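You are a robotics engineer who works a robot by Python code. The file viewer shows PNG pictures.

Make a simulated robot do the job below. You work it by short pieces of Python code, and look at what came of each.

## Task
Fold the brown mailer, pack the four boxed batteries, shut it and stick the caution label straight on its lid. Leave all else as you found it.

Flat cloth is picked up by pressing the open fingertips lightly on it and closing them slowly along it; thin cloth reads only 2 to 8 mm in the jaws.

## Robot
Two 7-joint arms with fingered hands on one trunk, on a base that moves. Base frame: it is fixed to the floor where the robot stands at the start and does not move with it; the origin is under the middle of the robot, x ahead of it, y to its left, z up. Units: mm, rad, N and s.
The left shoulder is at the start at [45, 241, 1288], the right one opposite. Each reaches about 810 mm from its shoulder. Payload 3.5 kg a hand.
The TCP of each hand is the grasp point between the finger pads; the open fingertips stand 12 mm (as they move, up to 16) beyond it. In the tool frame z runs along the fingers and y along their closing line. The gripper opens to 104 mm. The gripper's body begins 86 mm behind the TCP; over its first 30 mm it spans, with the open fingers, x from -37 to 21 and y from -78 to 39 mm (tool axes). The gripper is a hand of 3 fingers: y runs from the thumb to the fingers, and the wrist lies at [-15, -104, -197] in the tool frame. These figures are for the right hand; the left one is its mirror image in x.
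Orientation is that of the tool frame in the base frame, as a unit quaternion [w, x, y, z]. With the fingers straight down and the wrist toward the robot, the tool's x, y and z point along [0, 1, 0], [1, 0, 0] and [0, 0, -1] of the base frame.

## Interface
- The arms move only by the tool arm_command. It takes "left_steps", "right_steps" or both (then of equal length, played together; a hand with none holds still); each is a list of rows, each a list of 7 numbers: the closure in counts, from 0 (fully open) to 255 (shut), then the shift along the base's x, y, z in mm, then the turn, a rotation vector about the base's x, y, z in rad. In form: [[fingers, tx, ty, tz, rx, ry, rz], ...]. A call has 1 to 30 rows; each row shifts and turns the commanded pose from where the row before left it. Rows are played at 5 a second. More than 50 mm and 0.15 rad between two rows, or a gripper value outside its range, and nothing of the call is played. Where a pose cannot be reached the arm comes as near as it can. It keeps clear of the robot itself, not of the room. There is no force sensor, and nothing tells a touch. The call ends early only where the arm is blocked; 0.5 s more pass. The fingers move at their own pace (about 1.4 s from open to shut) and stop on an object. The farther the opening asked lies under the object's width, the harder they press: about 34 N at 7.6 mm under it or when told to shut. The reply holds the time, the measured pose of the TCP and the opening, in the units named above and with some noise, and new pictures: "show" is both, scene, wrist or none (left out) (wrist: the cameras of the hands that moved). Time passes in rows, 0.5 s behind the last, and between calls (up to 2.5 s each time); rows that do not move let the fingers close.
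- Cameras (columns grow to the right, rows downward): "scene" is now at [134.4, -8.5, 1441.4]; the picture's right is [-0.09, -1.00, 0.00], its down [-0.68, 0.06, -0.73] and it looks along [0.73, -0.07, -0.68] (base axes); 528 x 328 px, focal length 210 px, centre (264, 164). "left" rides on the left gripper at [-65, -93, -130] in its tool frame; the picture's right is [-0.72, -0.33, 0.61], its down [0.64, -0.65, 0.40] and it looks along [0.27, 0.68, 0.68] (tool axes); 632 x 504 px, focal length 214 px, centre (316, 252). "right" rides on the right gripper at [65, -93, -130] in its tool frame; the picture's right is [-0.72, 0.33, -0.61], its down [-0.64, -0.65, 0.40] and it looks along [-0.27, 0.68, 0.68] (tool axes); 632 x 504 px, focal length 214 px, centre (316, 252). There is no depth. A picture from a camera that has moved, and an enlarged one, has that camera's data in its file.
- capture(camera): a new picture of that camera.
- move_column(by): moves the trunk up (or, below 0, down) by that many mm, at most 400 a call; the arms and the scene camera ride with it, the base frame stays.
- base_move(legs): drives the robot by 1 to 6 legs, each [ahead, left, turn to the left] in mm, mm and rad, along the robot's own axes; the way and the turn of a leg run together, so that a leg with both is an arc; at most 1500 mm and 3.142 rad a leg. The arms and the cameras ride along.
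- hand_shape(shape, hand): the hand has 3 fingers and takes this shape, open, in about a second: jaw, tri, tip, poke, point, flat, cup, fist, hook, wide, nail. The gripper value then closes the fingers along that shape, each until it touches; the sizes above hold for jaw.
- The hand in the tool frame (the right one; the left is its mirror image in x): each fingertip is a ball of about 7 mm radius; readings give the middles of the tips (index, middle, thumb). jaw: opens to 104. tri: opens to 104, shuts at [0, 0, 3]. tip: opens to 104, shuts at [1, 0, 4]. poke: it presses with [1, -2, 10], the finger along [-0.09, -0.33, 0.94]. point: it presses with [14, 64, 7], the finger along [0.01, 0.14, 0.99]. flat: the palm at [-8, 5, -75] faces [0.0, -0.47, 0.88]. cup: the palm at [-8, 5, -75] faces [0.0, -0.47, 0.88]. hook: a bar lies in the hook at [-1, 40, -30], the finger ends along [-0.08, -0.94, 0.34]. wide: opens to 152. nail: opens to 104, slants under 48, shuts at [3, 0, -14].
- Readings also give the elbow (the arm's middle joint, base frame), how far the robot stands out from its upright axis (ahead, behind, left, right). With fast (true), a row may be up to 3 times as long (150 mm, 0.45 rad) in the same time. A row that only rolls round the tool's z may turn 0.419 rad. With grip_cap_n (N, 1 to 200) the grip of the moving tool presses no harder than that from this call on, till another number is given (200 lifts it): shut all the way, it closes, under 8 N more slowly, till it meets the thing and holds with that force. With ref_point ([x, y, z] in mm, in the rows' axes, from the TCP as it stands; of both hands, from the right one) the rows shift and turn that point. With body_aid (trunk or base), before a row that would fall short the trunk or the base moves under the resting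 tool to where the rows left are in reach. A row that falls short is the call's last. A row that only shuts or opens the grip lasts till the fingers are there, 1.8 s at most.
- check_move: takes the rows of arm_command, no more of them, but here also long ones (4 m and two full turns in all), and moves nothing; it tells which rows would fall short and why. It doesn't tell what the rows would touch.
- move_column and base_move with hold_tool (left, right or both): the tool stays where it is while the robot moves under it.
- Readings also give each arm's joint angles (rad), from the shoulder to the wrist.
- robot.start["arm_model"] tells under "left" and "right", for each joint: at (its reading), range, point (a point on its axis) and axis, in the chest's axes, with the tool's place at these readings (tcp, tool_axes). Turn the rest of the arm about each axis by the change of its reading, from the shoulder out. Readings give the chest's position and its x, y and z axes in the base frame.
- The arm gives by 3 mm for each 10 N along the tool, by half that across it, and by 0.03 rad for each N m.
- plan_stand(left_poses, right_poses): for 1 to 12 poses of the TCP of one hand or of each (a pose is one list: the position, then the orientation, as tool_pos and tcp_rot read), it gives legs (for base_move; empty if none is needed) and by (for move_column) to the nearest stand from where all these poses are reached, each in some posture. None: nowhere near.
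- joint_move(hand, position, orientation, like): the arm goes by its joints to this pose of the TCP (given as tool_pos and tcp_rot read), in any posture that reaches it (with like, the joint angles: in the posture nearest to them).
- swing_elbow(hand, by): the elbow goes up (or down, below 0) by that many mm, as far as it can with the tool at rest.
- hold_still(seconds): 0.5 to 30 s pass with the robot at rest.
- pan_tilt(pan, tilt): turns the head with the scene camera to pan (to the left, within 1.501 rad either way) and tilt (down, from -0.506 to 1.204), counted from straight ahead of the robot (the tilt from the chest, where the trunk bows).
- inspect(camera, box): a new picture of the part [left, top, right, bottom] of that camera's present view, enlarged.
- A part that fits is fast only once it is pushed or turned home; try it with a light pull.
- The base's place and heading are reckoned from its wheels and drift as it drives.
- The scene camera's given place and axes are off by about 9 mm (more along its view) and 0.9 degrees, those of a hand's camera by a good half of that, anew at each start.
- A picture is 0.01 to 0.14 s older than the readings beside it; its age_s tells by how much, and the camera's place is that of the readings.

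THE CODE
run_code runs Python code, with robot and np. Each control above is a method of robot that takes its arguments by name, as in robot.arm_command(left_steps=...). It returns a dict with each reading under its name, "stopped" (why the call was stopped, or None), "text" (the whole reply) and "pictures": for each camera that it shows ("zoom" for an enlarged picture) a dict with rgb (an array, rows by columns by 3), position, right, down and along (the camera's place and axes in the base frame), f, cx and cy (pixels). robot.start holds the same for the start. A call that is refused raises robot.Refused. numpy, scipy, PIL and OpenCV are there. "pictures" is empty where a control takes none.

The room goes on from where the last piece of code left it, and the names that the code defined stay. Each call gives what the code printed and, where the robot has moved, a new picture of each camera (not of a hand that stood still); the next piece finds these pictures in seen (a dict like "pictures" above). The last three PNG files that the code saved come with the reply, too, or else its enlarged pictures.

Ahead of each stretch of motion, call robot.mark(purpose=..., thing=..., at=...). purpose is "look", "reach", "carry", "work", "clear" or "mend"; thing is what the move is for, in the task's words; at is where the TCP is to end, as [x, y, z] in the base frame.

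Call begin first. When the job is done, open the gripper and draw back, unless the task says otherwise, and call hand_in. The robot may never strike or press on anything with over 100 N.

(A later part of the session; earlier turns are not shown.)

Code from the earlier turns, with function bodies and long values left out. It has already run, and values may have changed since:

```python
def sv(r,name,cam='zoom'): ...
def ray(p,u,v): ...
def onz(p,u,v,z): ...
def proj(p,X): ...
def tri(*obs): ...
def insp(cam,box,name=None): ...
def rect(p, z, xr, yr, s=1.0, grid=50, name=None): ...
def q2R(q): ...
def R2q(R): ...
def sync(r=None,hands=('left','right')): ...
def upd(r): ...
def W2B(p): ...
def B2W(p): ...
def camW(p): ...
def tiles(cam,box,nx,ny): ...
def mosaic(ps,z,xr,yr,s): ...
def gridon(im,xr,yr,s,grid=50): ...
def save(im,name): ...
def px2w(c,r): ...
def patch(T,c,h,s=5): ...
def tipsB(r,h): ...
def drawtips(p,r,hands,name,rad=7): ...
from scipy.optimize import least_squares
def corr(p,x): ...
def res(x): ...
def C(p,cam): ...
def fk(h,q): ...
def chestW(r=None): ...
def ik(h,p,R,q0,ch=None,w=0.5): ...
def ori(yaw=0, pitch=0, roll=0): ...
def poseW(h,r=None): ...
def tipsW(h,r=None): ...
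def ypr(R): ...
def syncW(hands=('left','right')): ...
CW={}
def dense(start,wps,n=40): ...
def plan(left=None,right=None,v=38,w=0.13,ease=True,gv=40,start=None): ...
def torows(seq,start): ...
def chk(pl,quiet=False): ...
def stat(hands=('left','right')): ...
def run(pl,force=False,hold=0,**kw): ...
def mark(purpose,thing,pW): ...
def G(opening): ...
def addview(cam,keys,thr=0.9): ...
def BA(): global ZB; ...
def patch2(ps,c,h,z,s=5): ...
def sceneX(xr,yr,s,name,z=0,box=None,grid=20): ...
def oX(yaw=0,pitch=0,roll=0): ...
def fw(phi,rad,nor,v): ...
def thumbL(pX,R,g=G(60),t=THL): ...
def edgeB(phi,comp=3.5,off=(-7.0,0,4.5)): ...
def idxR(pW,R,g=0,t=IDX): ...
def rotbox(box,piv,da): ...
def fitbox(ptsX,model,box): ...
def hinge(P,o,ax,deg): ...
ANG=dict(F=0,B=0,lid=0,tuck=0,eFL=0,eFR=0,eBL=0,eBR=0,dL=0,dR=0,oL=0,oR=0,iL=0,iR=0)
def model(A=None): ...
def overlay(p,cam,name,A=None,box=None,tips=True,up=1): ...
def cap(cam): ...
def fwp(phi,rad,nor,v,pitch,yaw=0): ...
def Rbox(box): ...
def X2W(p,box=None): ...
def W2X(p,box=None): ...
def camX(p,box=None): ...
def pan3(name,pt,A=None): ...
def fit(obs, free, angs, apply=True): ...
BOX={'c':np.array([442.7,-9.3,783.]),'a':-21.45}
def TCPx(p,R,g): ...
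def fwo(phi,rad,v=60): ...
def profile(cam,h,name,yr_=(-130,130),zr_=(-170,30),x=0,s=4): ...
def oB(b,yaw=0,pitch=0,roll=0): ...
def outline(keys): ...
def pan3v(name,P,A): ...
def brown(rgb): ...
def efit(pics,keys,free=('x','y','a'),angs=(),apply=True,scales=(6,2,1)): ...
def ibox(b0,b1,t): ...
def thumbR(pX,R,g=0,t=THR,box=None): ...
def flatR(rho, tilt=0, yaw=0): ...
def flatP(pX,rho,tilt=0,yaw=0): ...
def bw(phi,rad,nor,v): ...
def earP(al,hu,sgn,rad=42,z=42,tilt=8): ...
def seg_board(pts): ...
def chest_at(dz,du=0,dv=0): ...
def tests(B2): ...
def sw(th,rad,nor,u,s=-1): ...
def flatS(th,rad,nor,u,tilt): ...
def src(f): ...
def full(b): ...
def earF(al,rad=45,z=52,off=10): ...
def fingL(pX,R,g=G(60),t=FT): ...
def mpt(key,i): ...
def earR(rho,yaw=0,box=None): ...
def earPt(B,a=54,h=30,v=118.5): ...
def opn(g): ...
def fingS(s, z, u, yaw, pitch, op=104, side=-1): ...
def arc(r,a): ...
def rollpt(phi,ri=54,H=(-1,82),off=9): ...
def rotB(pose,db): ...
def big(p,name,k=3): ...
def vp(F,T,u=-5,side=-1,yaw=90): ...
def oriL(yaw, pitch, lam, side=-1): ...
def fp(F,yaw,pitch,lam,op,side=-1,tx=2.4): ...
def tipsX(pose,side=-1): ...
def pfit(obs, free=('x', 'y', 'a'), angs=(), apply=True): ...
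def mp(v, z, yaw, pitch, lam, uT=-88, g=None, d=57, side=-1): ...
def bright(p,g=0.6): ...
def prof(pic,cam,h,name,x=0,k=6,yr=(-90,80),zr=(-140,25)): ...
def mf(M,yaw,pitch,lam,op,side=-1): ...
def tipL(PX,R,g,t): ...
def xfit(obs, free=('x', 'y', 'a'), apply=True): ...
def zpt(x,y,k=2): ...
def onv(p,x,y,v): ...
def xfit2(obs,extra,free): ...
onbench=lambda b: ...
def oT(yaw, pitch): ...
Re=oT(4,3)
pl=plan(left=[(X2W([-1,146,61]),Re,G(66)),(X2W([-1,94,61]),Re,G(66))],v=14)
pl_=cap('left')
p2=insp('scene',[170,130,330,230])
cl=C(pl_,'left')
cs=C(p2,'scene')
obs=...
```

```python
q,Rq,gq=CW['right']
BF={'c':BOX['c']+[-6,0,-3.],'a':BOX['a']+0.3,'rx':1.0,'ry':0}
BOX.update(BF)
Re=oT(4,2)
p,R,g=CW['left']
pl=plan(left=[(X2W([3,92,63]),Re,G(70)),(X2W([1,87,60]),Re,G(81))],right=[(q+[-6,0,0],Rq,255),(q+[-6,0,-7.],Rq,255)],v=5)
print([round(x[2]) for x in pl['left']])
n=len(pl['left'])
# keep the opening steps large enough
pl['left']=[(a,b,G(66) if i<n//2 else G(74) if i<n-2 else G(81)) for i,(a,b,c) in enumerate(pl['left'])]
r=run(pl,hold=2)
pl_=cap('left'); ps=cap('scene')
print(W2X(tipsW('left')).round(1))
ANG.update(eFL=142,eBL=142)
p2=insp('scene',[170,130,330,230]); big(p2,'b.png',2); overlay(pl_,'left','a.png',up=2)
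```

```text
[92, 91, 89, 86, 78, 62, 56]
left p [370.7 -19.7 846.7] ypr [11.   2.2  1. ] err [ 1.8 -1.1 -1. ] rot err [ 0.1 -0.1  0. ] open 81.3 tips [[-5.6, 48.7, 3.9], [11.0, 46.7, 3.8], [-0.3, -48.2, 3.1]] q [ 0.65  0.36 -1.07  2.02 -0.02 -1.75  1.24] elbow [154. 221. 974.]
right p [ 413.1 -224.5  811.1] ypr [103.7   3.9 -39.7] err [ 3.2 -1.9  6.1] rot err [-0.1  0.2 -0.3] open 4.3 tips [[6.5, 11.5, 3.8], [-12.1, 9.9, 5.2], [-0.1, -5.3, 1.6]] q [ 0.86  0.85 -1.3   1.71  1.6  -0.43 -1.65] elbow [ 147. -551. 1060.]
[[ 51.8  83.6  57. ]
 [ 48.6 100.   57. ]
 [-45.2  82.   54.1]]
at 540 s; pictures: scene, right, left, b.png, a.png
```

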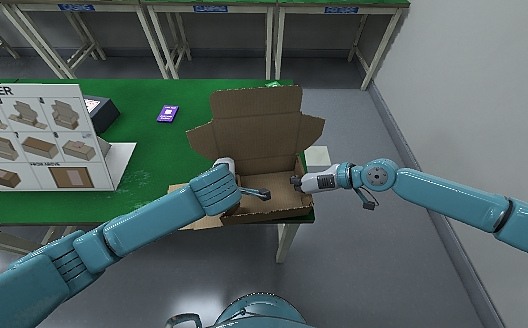

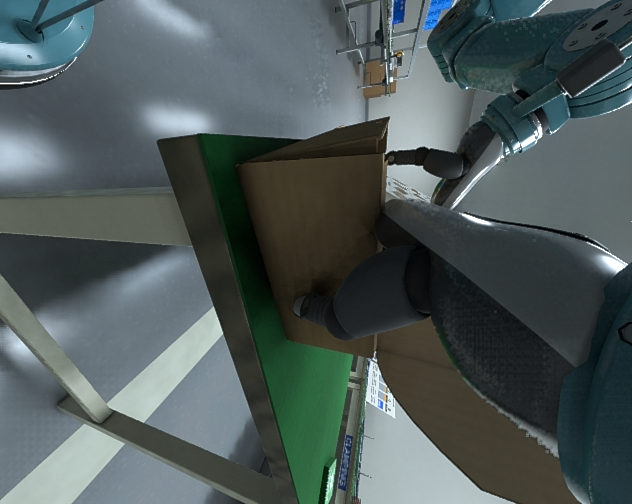

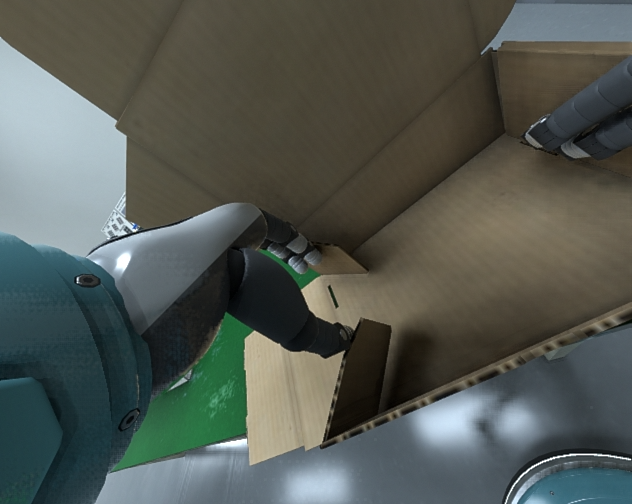

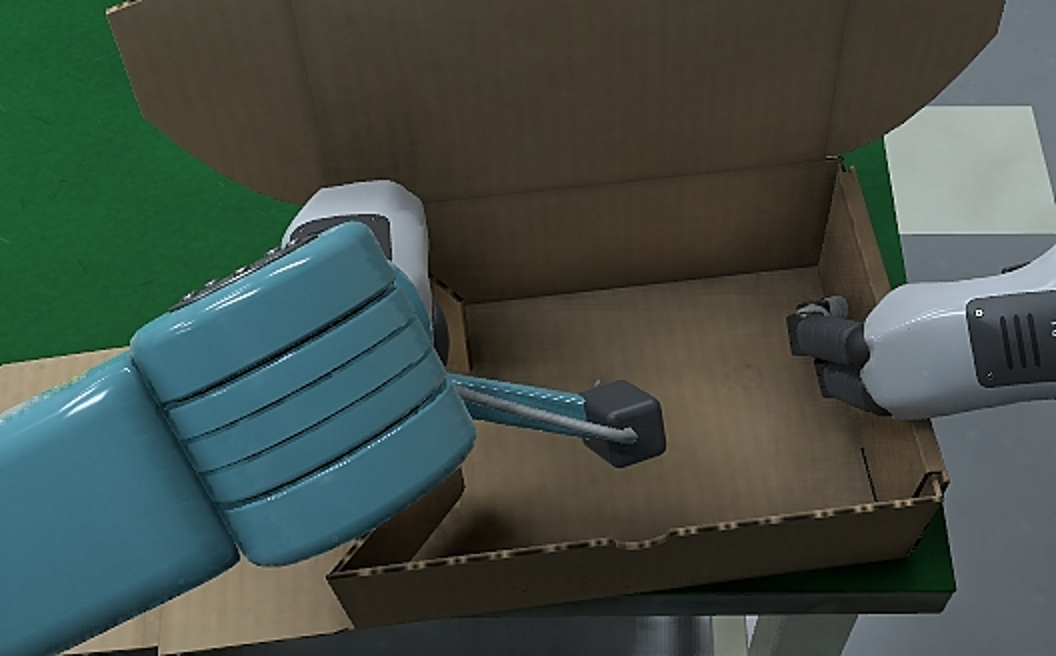

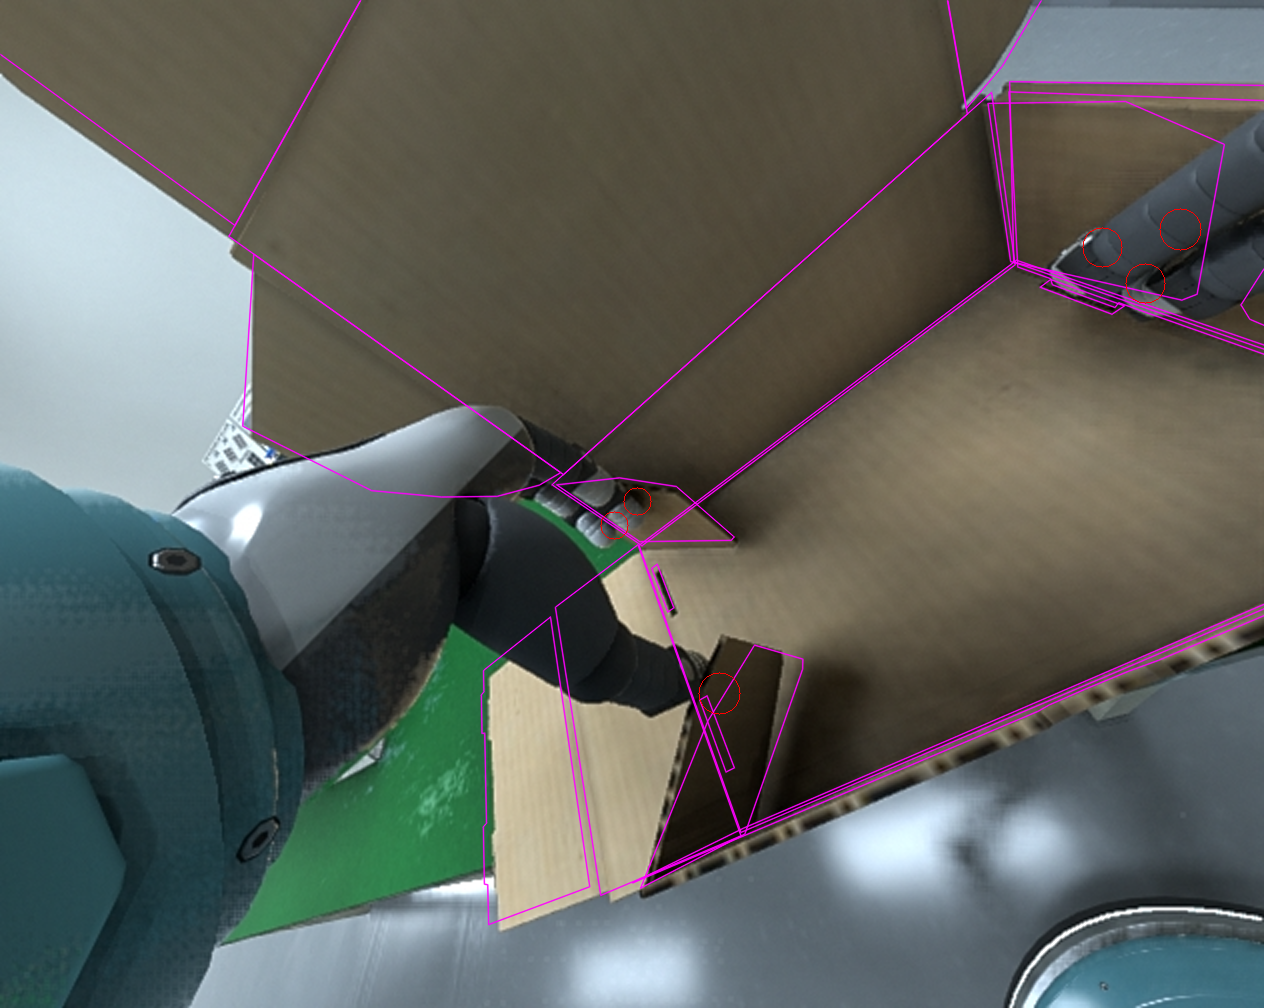

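```python
cl=C(pl_,'left'); cs=C(p2,'scene')
obs=[(cl,*zpt(499,932),[-71.5,281,0]),(cl,*zpt(611,903),[-78.5,199.5,0]),(cl,*zpt(659,570),[56.5,112.5,0]),(cl,*zpt(677,613),[25,112.5,0]),(cl,*zpt(1014,264),[76.5,-114,0]),
     (cs,*zpt(353,628),[-78.5,120,0]),(cs,*zpt(862,448),[-25,-112.5,0]),(cs,*zpt(817,265),[76.5,-114,0])]
xfit2(obs,onbench,('x','y','a','z','rx','ry'))
pfit([(cl,*zpt(722,636),'eFL',3),(cl,*zpt(641,896),'F',7),(cl,*zpt(783,650),'eFL',2),(cl,*zpt(737,543),'eBL',2),(cs,*zpt(328,577),'F',7),(cs,*zpt(940,500),'F',1),(cs,*zpt(843,160),'B',1),(cl,*zpt(231,254),'lid',2)],free=(),angs=('F','B','eFL','eBL'))
print(W2X(tipsW('left')).round(1))
for P in ([-71.5,281,-2],[71.5,281,-2],[-78.5,199.5,-2],[-77.5,120,-2],[77.5,120,-2],[-77.5,-121,-2],[77.5,-121,-2]): print(P,X2W(P).round(1))
rr=robot.capture(camera='left'); print({k:v for k,v in rr.items() if k not in('pictures',)})
z=insp('left',[290,230,410,380]); big(bright(z,0.7),'a.png',2)
```

```text
{'c': array([ 377.326, -106.434,  785.362]), 'a': 7.657099764696655, 'rx': 0.4830351645502917, 'ry': -0.16210668425033553} [-0.7, 0.5, -0.0, -0.4, 1.6, -2.1, 1.2, -1.5, -3.1, 1.5, 0.1, 1.4, 0.6, 1.9, 0.7, 1.2, 0.2, 1.1]
res [2.5 3.9 1.9 0.3 1.3 3.7 2.5 5. ] {'c': array([ 377.3, -106.4,  785.4]), 'a': np.float64(7.7), 'rx': np.float64(0.5), 'ry': np.float64(-0.2)} {'F': np.float64(84.2), 'B': np.float64(84.6), 'eFL': np.float64(131.0), 'eBL': np.float64(139.7)}
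[[ 54.2  84.6  58.3]
 [ 51.2 101.1  58.5]
 [-42.8  84.3  55.8]]
[-71.5, 281, -2] [269.  162.5 785.5]
[71.5, 281, -2] [410.7 181.6 785.9]
[-78.5, 199.5, -2] [272.9  80.8 784.8]
[-77.5, 120, -2] [284.5   2.2 784.2]
[77.5, 120, -2] [438.1  22.8 784.6]
[-77.5, -121, -2] [ 316.6 -236.7  782.1]
[77.5, -121, -2] [ 470.3 -216.   782.6]
{'stopped': None, 'text': 'taken', 'taken': ''}
at 540 s; pictures: a.png
```

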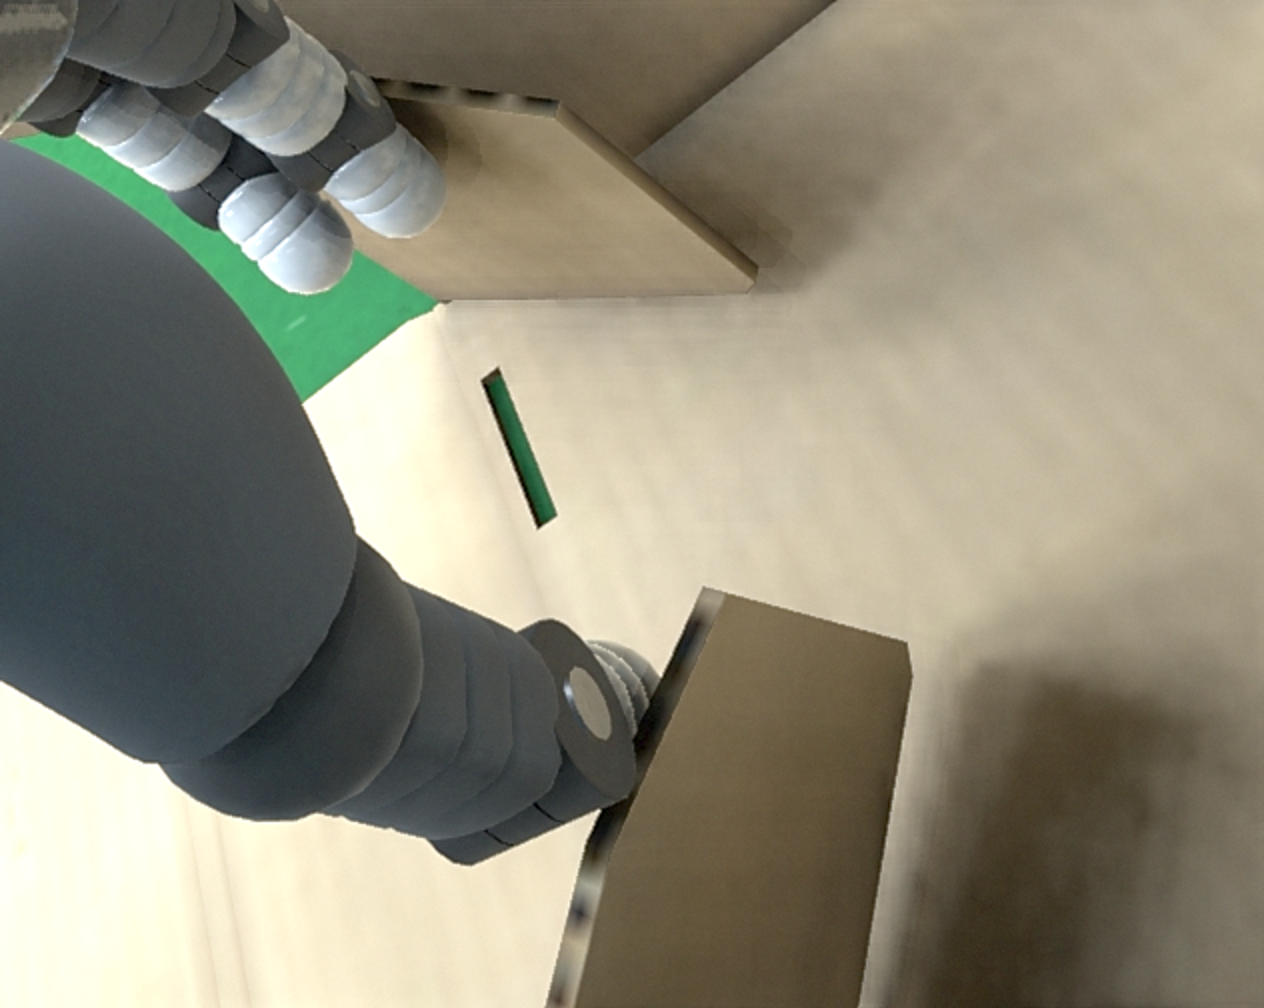

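```python
BOX['c'][2]=783; BOX['rx']=0; BOX['ry']=0; BOX['c'][1]=-106.8; BOX['c'][0]=378.0
def mL(M,yaw,pitch,lam,op=104): return mf(M,yaw,pitch,lam,op,side=1)
def iL_(Ix,yaw,pitch,lam,op=104,side=1):
    R=oriL(yaw,pitch,lam,side); t=np.array([-6*side,(op+13.5)/2,3.4])
    return (X2W(Ix)-R.apply(t),R,G(op))
def pol(phi,r,u,d=9.,side=1):
    f=np.radians(phi); return [u,side*(120.5+r*np.cos(f)+d*np.sin(f)),-1+r*np.sin(f)-d*np.cos(f)]
p,R,g=CW['left']
p1=p+Rbox(BOX).apply([-7,-5,0])
pA=plan(left=[(p1,R,g)],v=5,ease=False)
st={'left':pA['left'][-1],'right':CW['right']}
way=[(p1+Rbox(BOX).apply([3,62,4]),R,g),mL([12,200,66],-28,8,15,92),mL([-52,240,52],-62,8,45),mL([-93,262,14],-90,2,76),mL([-92,267,-13],-95,0,85)]
pB=plan(left=way,start=st)
allp={'left':pA['left']+[pA['left'][-1]]*4+pB['left']}
lift=[mL([-56,267,-13],-95,0,85),mL(pol(15,146,-55),-97,2,84),mL(pol(35,145,-54),-100,8,80),mL(pol(55,144,-52),-102,18,68),mL(pol(72,142,-48),-100,25,45),mL(pol(82,139,-44),-95,26,22),mL(pol(88,137,-42),-90,26,6)]
pC=plan(left=lift,start={'left':allp['left'][-1]},v=25)
print(len(allp['left']),len(pC['left']))
print(chk(allp)); print(chk({'left':allp['left']+pC['left']}))
for s in allp['left'][::2]+pC['left'][::2]: print([t.tolist() for t in tipsX(s,1)], (s[0]+s[1].apply([15,-104,-197])).round(0))
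```

```text
26 17
check: every row is in reach
left fingertips at the last pose, as now bent (base frame): [[375.0, -356.0, 753.0], [377.0, -359.0, 770.0], [354.0, -280.0, 759.0]]
True
check: every row is in reach
left fingertips at the last pose, as now bent (base frame): [[454.0, -472.0, 908.0], [469.0, -468.0, 912.0], [433.0, -403.0, 875.0]]
True
[[46.8, 82.8, 63.1], [45.8, 99.8, 62.8], [-47.9, 83.4, 60.5]] [ 254.  -31. 1041.]
[[43.3, 80.3, 63.1], [42.3, 97.3, 62.8], [-51.4, 80.9, 60.5]] [ 251.  -34. 1041.]
[[43.3, 80.3, 63.1], [42.3, 97.3, 62.8], [-51.4, 80.9, 60.5]] [ 251.  -34. 1041.]
[[45.2, 98.6, 65.5], [44.2, 115.6, 65.2], [-49.5, 99.2, 62.9]] [ 251.  -16. 1043.]
[[44.6, 149.4, 67.8], [45.2, 166.4, 68.2], [-51.5, 159.0, 62.7]] [ 237.   41. 1042.]
[[26.8, 168.0, 66.2], [31.1, 184.3, 68.3], [-68.7, 200.7, 56.2]] [ 206.   77. 1031.]
[[2.8, 186.7, 62.0], [10.3, 201.4, 66.0], [-86.4, 242.8, 49.0]] [ 172.  113. 1018.]
[[-21.1, 204.6, 57.4], [-11.9, 217.1, 64.4], [-100.0, 279.9, 41.4]] [133. 139. 998.]
[[-46.9, 222.6, 49.2], [-36.7, 232.3, 58.8], [-111.7, 315.7, 34.0]] [ 96. 168. 975.]
[[-65.7, 235.6, 38.2], [-55.7, 242.3, 50.2], [-113.1, 342.6, 26.5]] [ 70. 197. 947.]
[[-80.4, 248.2, 23.9], [-72.0, 252.4, 38.1], [-108.7, 362.1, 14.6]] [ 48. 229. 906.]
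[[-92.8, 258.3, 6.5], [-86.6, 260.0, 22.3], [-101.8, 375.5, 3.5]] [ 37. 262. 864.]
[[-97.4, 266.7, -21.3], [-94.4, 266.8, -4.6], [-90.5, 384.1, -16.9]] [ 39. 293. 808.]
[[-82.3, 267.5, -29.9], [-80.3, 267.3, -13.0], [-72.3, 384.5, -23.8]] [ 56. 301. 791.]
[[-57.5, 265.4, -6.5], [-55.2, 265.5, 10.4], [-44.7, 382.3, -3.1]] [ 85. 307. 813.]
[[-57.7, 252.3, 42.3], [-54.3, 253.5, 59.0], [-39.2, 368.3, 36.4]] [ 96. 307. 859.]
[[-58.9, 224.0, 81.4], [-52.8, 226.7, 97.1], [-35.1, 337.2, 59.7]] [116. 295. 902.]
[[-60.3, 195.9, 105.0], [-50.8, 199.1, 118.7], [-35.3, 305.3, 69.8]] [140. 283. 939.]
[[-61.0, 173.5, 118.8], [-48.4, 176.2, 129.8], [-37.9, 280.2, 74.9]] [171. 273. 972.]
[[-60.6, 156.8, 126.6], [-45.6, 158.6, 134.4], [-42.1, 262.8, 79.0]] [ 205.  265. 1001.]
[[-59.8, 143.0, 131.8], [-43.4, 144.0, 135.9], [-47.6, 249.1, 82.3]] [ 243.  257. 1020.]
[[-59.0, 133.8, 134.5], [-42.0, 134.3, 135.6], [-53.1, 239.9, 84.2]] [ 270.  250. 1027.]
at 540 s; pictures: scene
```

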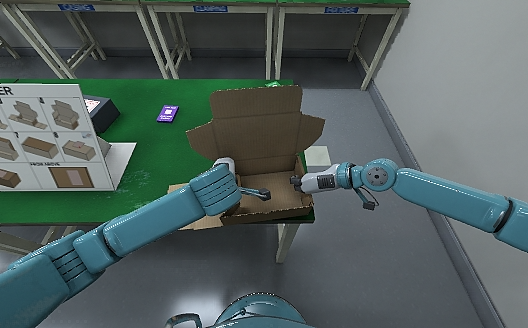

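```python
mark('work','left ears of the mailer: bend them in',p1)
r=run({'left':pA['left']+[pA['left'][-1]]*3})
z=cap('left'); 
mark('reach','left side panel of the mailer',pB['left'][-1][0])
r=run(pB)
pl_=cap('left'); ps=cap('scene'); ANG.update(eFL=83,eBL=83)
print(W2X(tipsW('left')).round(1), tipsW('left').round(1))
p2=insp('scene',[120,130,330,260]); overlay(p2,'scene','b.png',up=2); overlay(pl_,'left','a.png',up=2)
```

```text
left p [362.8 -24.  847.8] ypr [11.   2.2  1. ] err [0.3 0.6 0.1] rot err [ 0.1 -0.1  0. ] open 80.1 tips [[-5.9, 45.7, 4.5], [11.0, 46.7, 3.8], [0.2, -45.8, 3.4]] q [ 0.64  0.34 -1.08  2.02 -0.04 -1.77  1.24] elbow [152. 216. 966.]
left p [244.3 203.8 758.5] ypr [-83.4   4.   85.2] err [ 0.5 -0.2 -0.9] rot err [-0.3 -0.2 -0. ] open 102.2 tips [[-5.6, 57.4, 3.2], [10.5, 59.8, 3.5], [0.1, -60.0, 1.9]] q [ 0.21  1.09 -1.52  1.53 -2.09 -1.15  1.32] elbow [  10.  393. 1051.]
[[-93.5 268.2 -30. ]
 [-92.  265.8 -14. ]
 [-84.  385.3 -24.9]] [[249.6 146.6 753. ]
 [251.4 144.4 769. ]
 [243.4 263.9 758.1]]
at 546 s; pictures: scene, left, b.png, a.png
```

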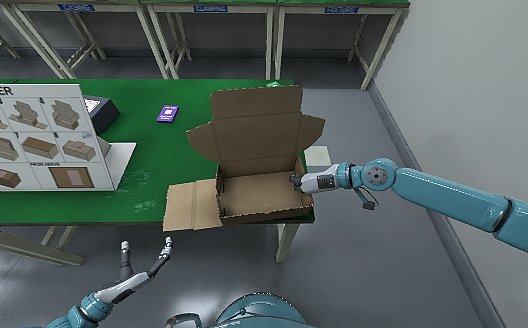

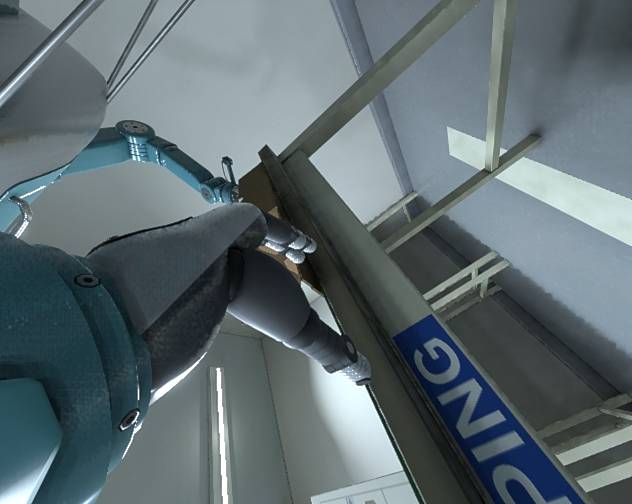

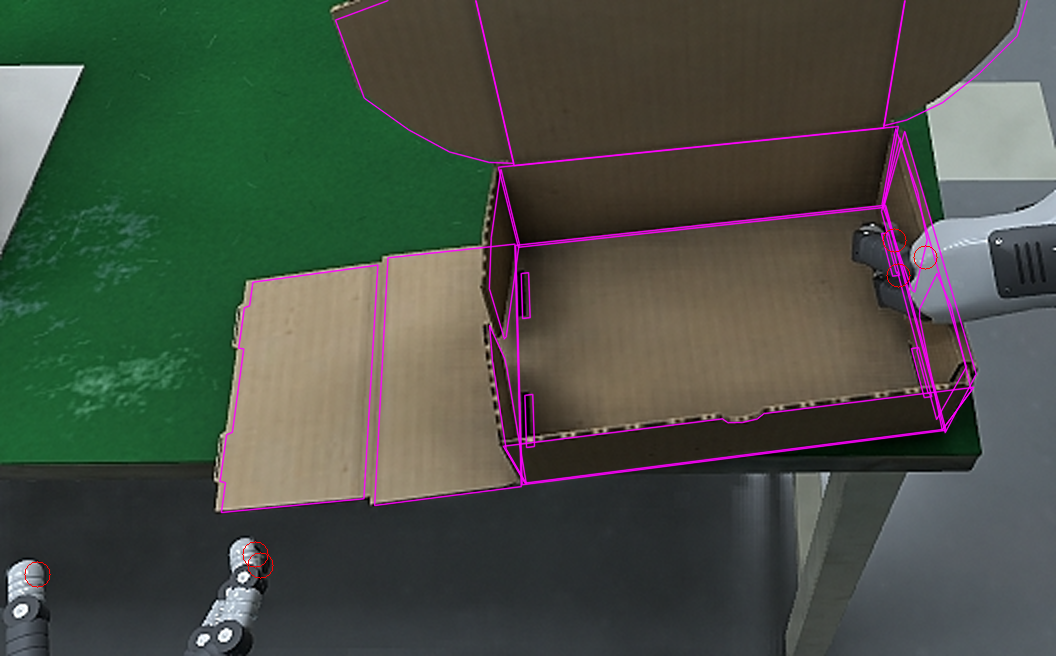

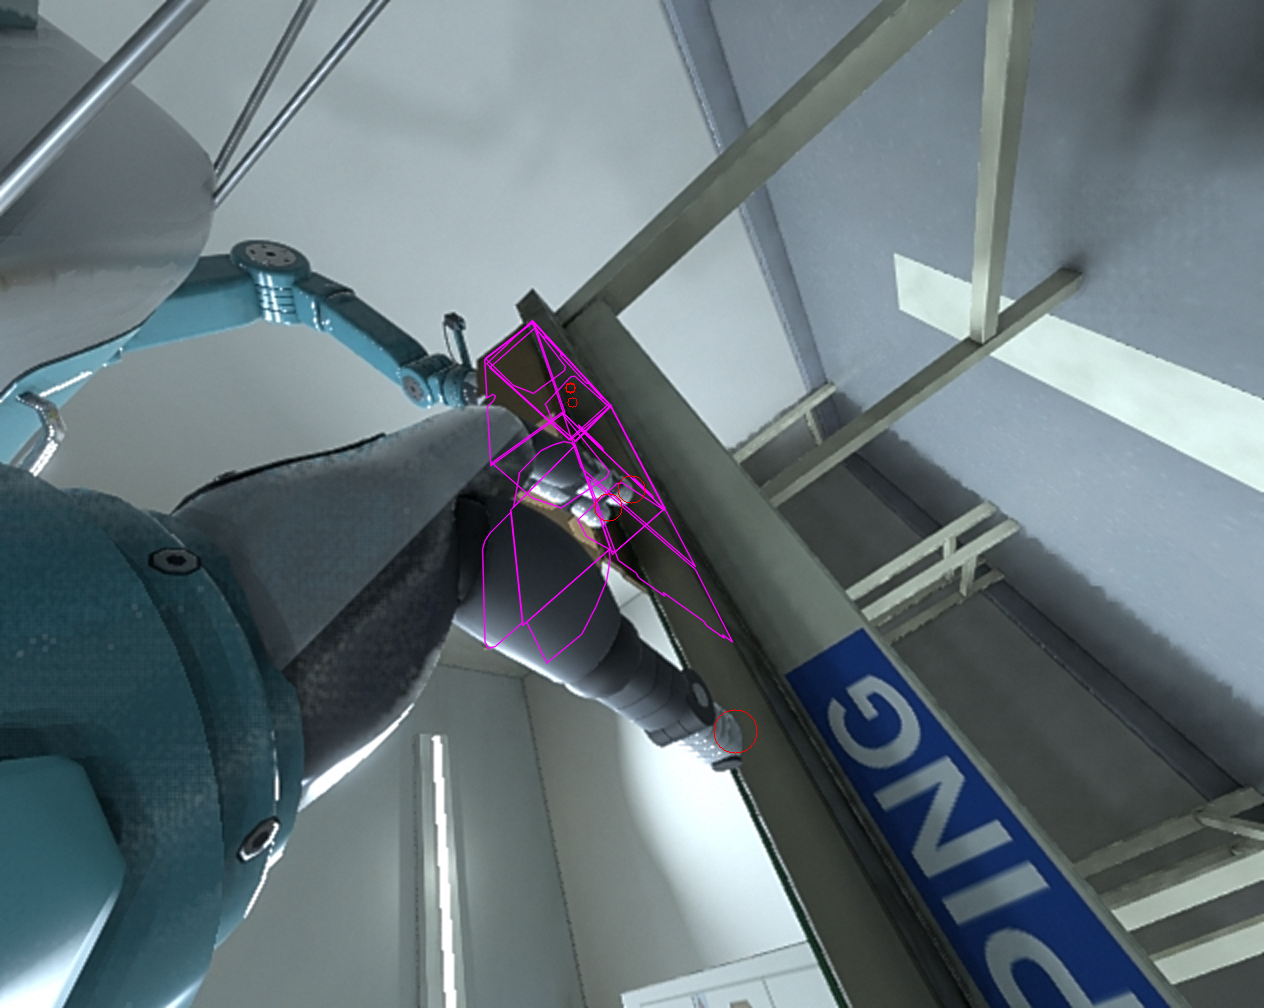

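```python
lift=[mL([-57,267,-14],-95,0,85),mL(pol(15,146,-56),-97,2,84),mL(pol(35,145,-55),-100,8,80),mL(pol(55,144,-53),-102,18,68)]
pC=plan(left=lift,v=22)
mark('work','left side wall of the mailer: raise it',pC['left'][-1][0])
r=run(pC)
pl_=cap('left'); ps=cap('scene'); ANG.update(oL=55,eFL=88,eBL=88)
print(W2X(tipsW('left')).round(1))
p2=insp('scene',[120,130,330,260]); overlay(p2,'scene','b.png',up=2); overlay(pl_,'left','a.png',up=2)
```

```text
left p [295.2 148.3 868.4] ypr [-57.1  40.4  62. ] err [1.4 0.  0.1] rot err [0.3 0.  0.3] open 103.4 tips [[-5.6, 57.4, 3.2], [10.5, 59.8, 3.5], [0.1, -60.0, 1.9]] q [ 0.46  1.38 -1.47  2.02 -2.13 -0.74  1.8 ] elbow [  23.  432. 1140.]
[[-58.6 208.3  96.8]
 [-52.  209.2 111.6]
 [-34.8 319.3  66.5]]
at 548 s; pictures: scene, left, b.png, a.png
```

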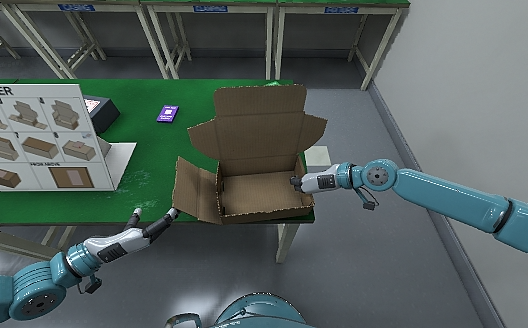

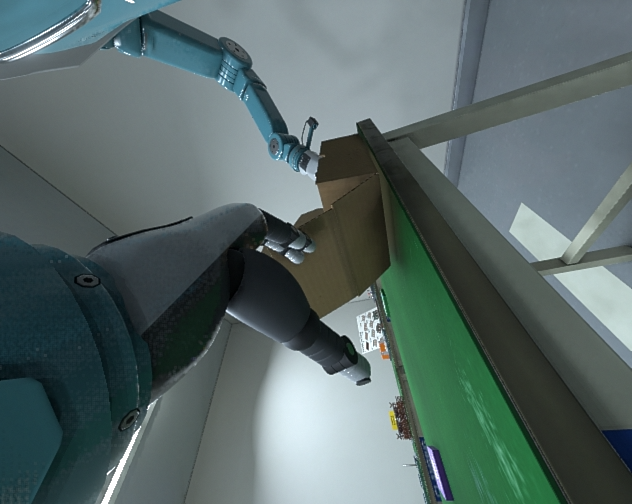

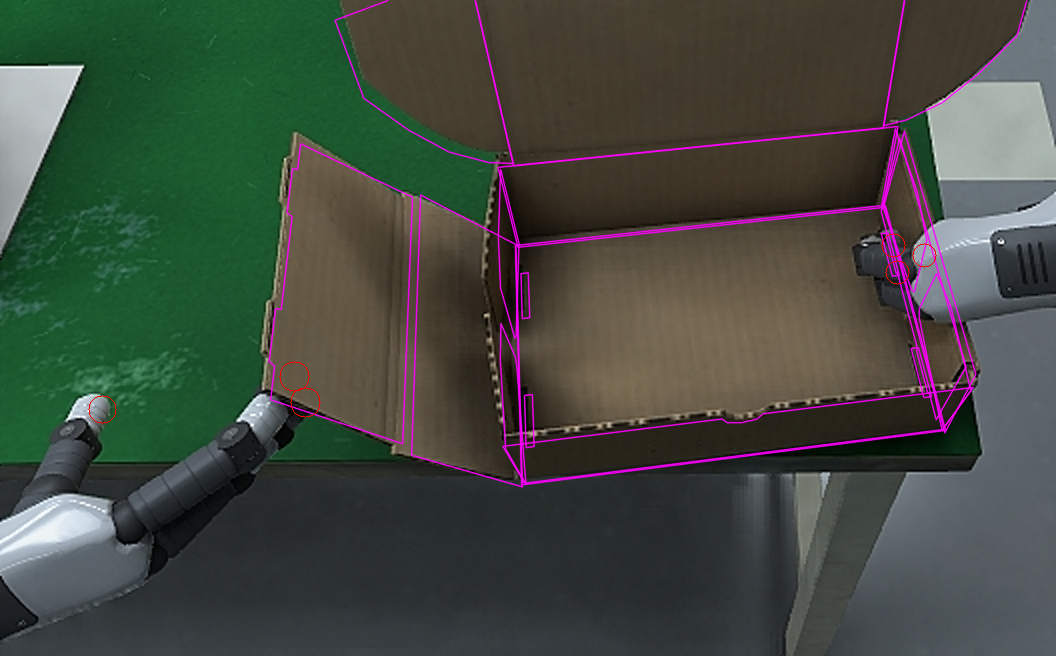

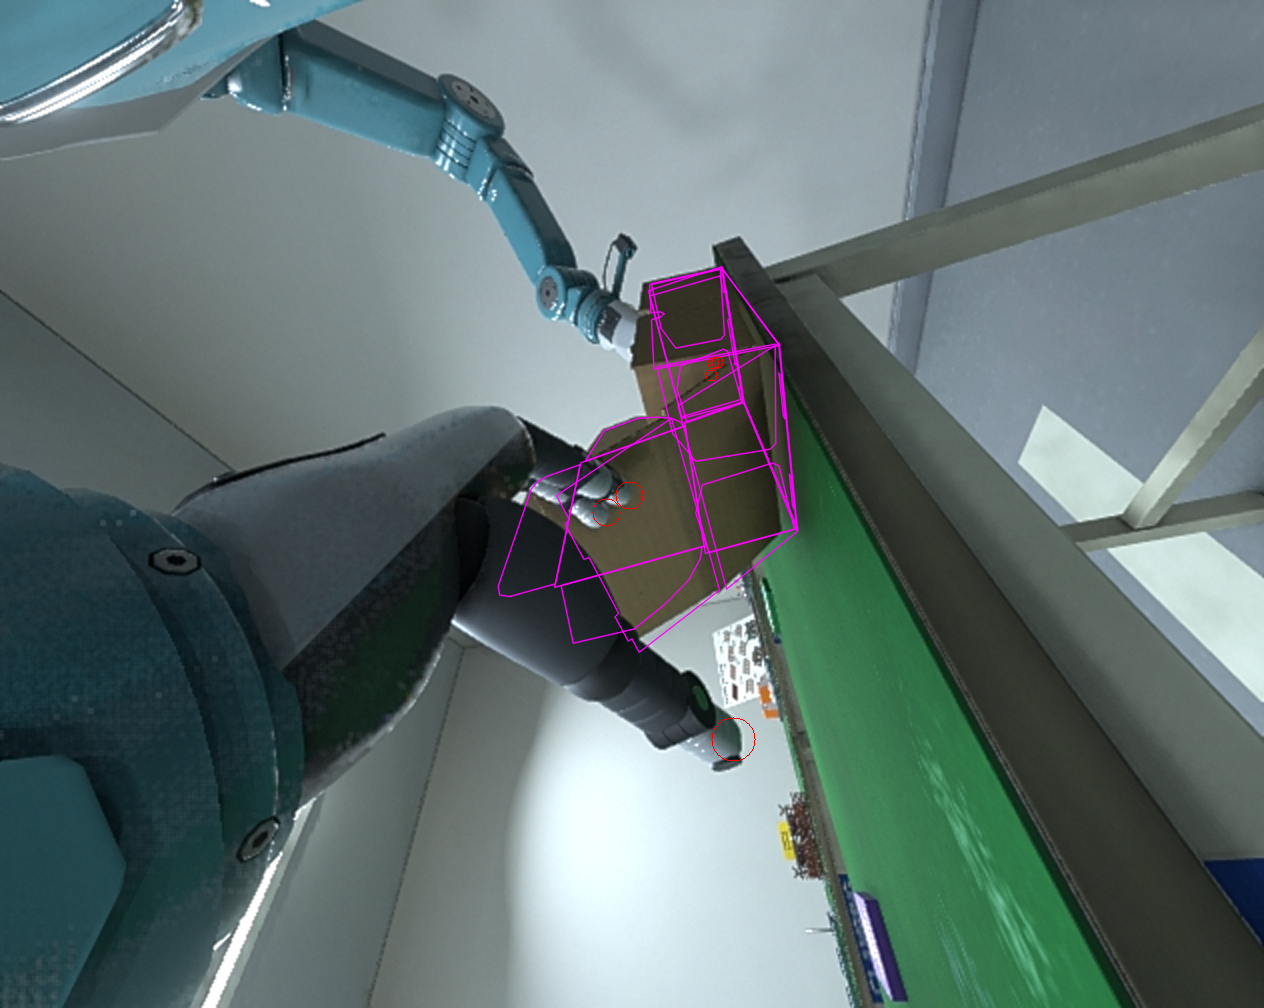

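```python
def rollL(psi,ri,u,side=1,ow=91,d=8.):
    o=np.radians(ow-90); t=np.radians(psi)+o; t1=np.radians(psi/2)+o
    h=np.array([-79*np.sin(o),-1+79*np.cos(o)])+6*np.array([-np.sin(t1),np.cos(t1)])
    q=h+ri*np.array([-np.sin(t),np.cos(t)])+d*np.array([np.cos(t),np.sin(t)])
    return [u,side*(120.5+q[0]),q[1]]
up=[mL(pol(70,140,-49),-100,25,47),mL(pol(81,136,-44),-95,26,23),mL(pol(89,132,-41),-90,26,5)]
pD=plan(left=up,v=20)
mark('work','left side wall of the mailer: raise it',pD['left'][-1][0])
r=run(pD)
pl_=cap('left'); ps=cap('scene'); ANG.update(oL=89,eFL=90,eBL=90)
print(W2X(tipsW('left')).round(1))
p2=insp('scene',[160,120,330,240]); overlay(p2,'scene','b.png',up=2); overlay(pl_,'left','a.png',up=2)
for a in (0,30,60,90,120,150,180): print(a,np.round(rollL(a,46+a/30,-55),1))
```

```text
check: left hand would fall short: row 8, 9 (row 8: joint 3, 7 at its end (1 is at the shoulder); short by 8.0 mm and 0.122 rad; another posture of the arm reaches the last pose; with body_aid the robot looks for a place from which the rows are in reach)
left fingertips at the last pose, as now bent (base frame): [[460.0, -488.0, 912.0], [476.0, -482.0, 913.0], [428.0, -386.0, 862.0]]
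NOT RUN
[[-58.6 208.3  96.8]
 [-52.  209.2 111.6]
 [-34.8 319.3  66.5]]
0 [-55.  126.2 130.1]
30 [-55.  100.1 128.2]
60 [-55.   77.9 113.4]
90 [-55.   65.7  89.3]
120 [-55.   66.9  62. ]
150 [-55.   81.6  38.7]
180 [-55.  106.   25.8]
at 548 s; pictures: scene, b.png, a.png
```

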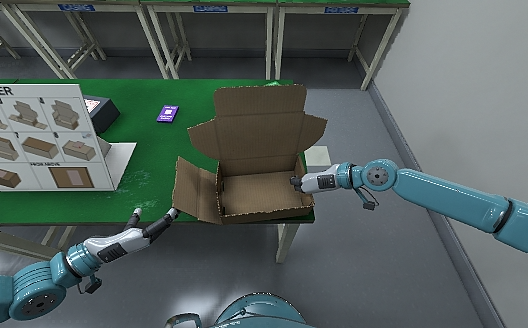

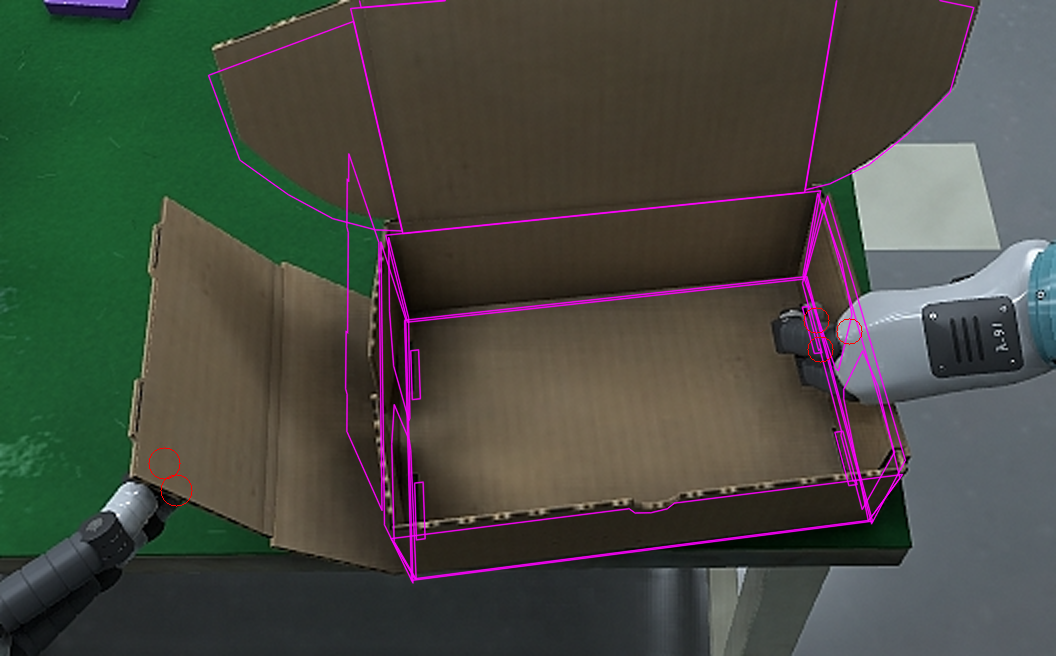

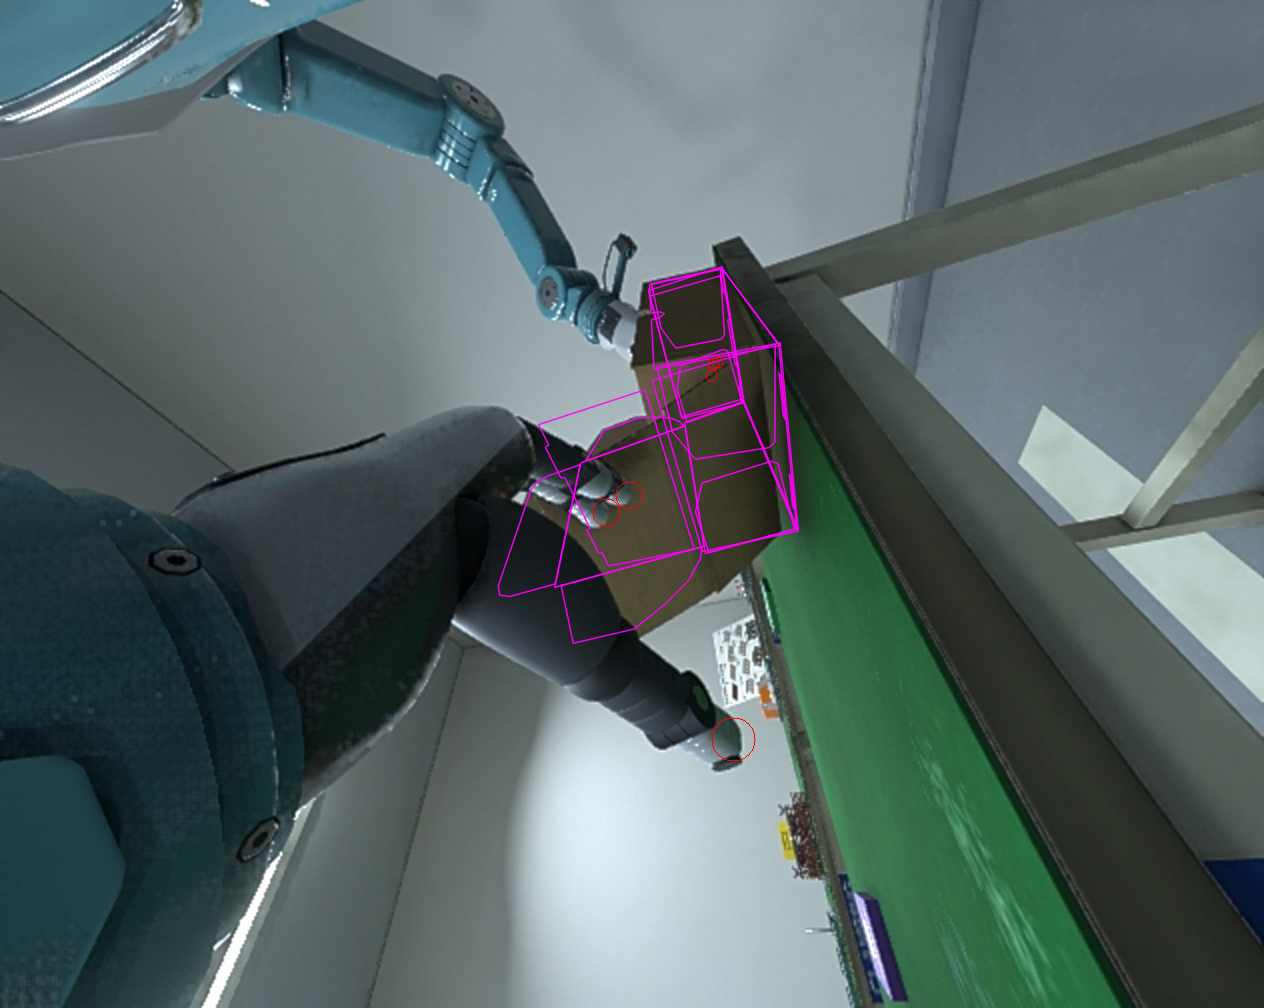

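```python
def variant(p1,p2,p3,lamF=5,y1=-100,y2=-95):
    up=[mL(pol(70,140,-49),y1,p1,47),mL(pol(81,136,-44),y2,p2,23),mL(pol(89,132,-41),-90,p3,lamF)]
    ro=[iL_(rollL(a,46+a/30,-56),-90,pp,lamF) for a,pp in ((20,p3),(45,p3),(70,min(p3,14)),(95,8),(115,4))]
    return up,ro
for prm in ((25,26,26),(15,15,15),(12,10,12),(8,6,10),(5,0,5),(10,5,15),(5,5,20)):
    up,ro=variant(*prm)
    pl=plan(left=up+ro,v=22)
    kw={'left_steps':torows(pl['left'][:30],CW['left'])}
    print(prm,len(pl['left']),robot.check_move(**kw)['text'].split('\n')[0][:200])
print(robot.start['arm_model']['left'])
```

```text
(25, 26, 26) 15 left hand would fall short: row 8, 9 (row 8: joint 3, 7 at its end (1 is at the shoulder); short by 7.0 mm and 0.122 rad; another posture of the arm reaches the last pose; with body_aid the robot look
(15, 15, 15) 14 left hand would fall short: row 7, 8, 9 (row 7: joint 3, 7 at its end (1 is at the shoulder); short by 6.0 mm and 0.105 rad; another posture of the arm reaches the last pose; with body_aid the robot l
(12, 10, 12) 15 every row is in reach
(8, 6, 10) 15 every row is in reach
(5, 0, 5) 16 every row is in reach
(10, 5, 15) 15 every row is in reach
(5, 5, 20) 15 every row is in reach
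{'at': [0.70529, 0.01728, -0.52098, 2.02842, 0.01065, -2.0101, 0.52552], 'range': [[-1.15192, 2.96706], [-0.40143, 2.56563], [-2.56563, 2.56563], [0.03491, 2.51327], [-2.86234, 2.86234], [-2.00713, 2.00713], [-3.00197, 3.00197]], 'point': [[20.0, 173.5, 0.0], [20.0, 240.5, 0.0], [78.6, 242.1, -68.9], [234.6, 231.4, -213.7], [287.5, 185.1, -151.8], [346.4, 99.2, 6.2], [382.5, 99.2, -35.3]], 'axis': [[0.0, -1.0, 0.0], [0.7615, 0.0, 0.6482], [-0.6481, -0.0173, 0.7613], [-0.3692, -0.8672, -0.334], [-0.3111, 0.454, -0.8349], [-0.3785, -0.865, -0.3293], [-0.6567, 0.0002, 0.7542]], 'slides': [False, False, False, False, False, False, False], 'tcp': [464.5, 84.0, -183.2], 'tool_axes': [[0.0002, 1.0, -0.0001], [0.9975, -0.0002, 0.0706], [0.0706, -0.0001, -0.9975]]}
at 548 s; pictures: scene
```

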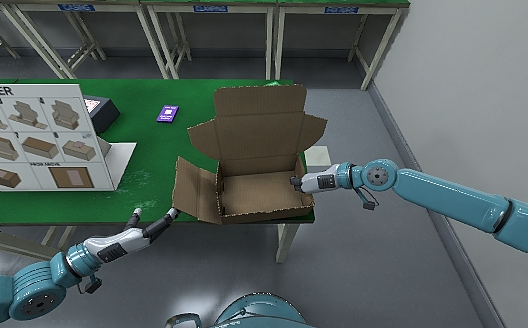

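```python
up,ro=variant(8,4,13)
pD=plan(left=up,v=20,w=0.11)
mark('work','left side wall of the mailer: raise it',pD['left'][-1][0])
r=run(pD)
pl_=cap('left'); ps=cap('scene'); ANG.update(oL=89,eFL=90,eBL=90)
print(W2X(tipsW('left')).round(1))
p2=insp('scene',[160,120,330,240]); overlay(p2,'scene','b.png',up=2); overlay(pl_,'left','a.png',up=2)
```

```text
left p [301.6  75.1 903.2] ypr [-81.   13.1   5. ] err [ 0.7  0.9 -0.2] rot err [-0.1 -0.1  0.2] open 103.5 tips [[-5.6, 57.4, 3.2], [12.0, 61.1, 3.7], [0.1, -60.0, 1.9]] q [ 1.61  1.22 -2.02  2.13  2.   -0.4  -1.05] elbow [ 122.  411. 1193.]
[[-56.6 133.7 129.6]
 [-39.  130.4 131.5]
 [-51.4 248.5 104.8]]
at 551 s; pictures: scene, left, b.png, a.png
```

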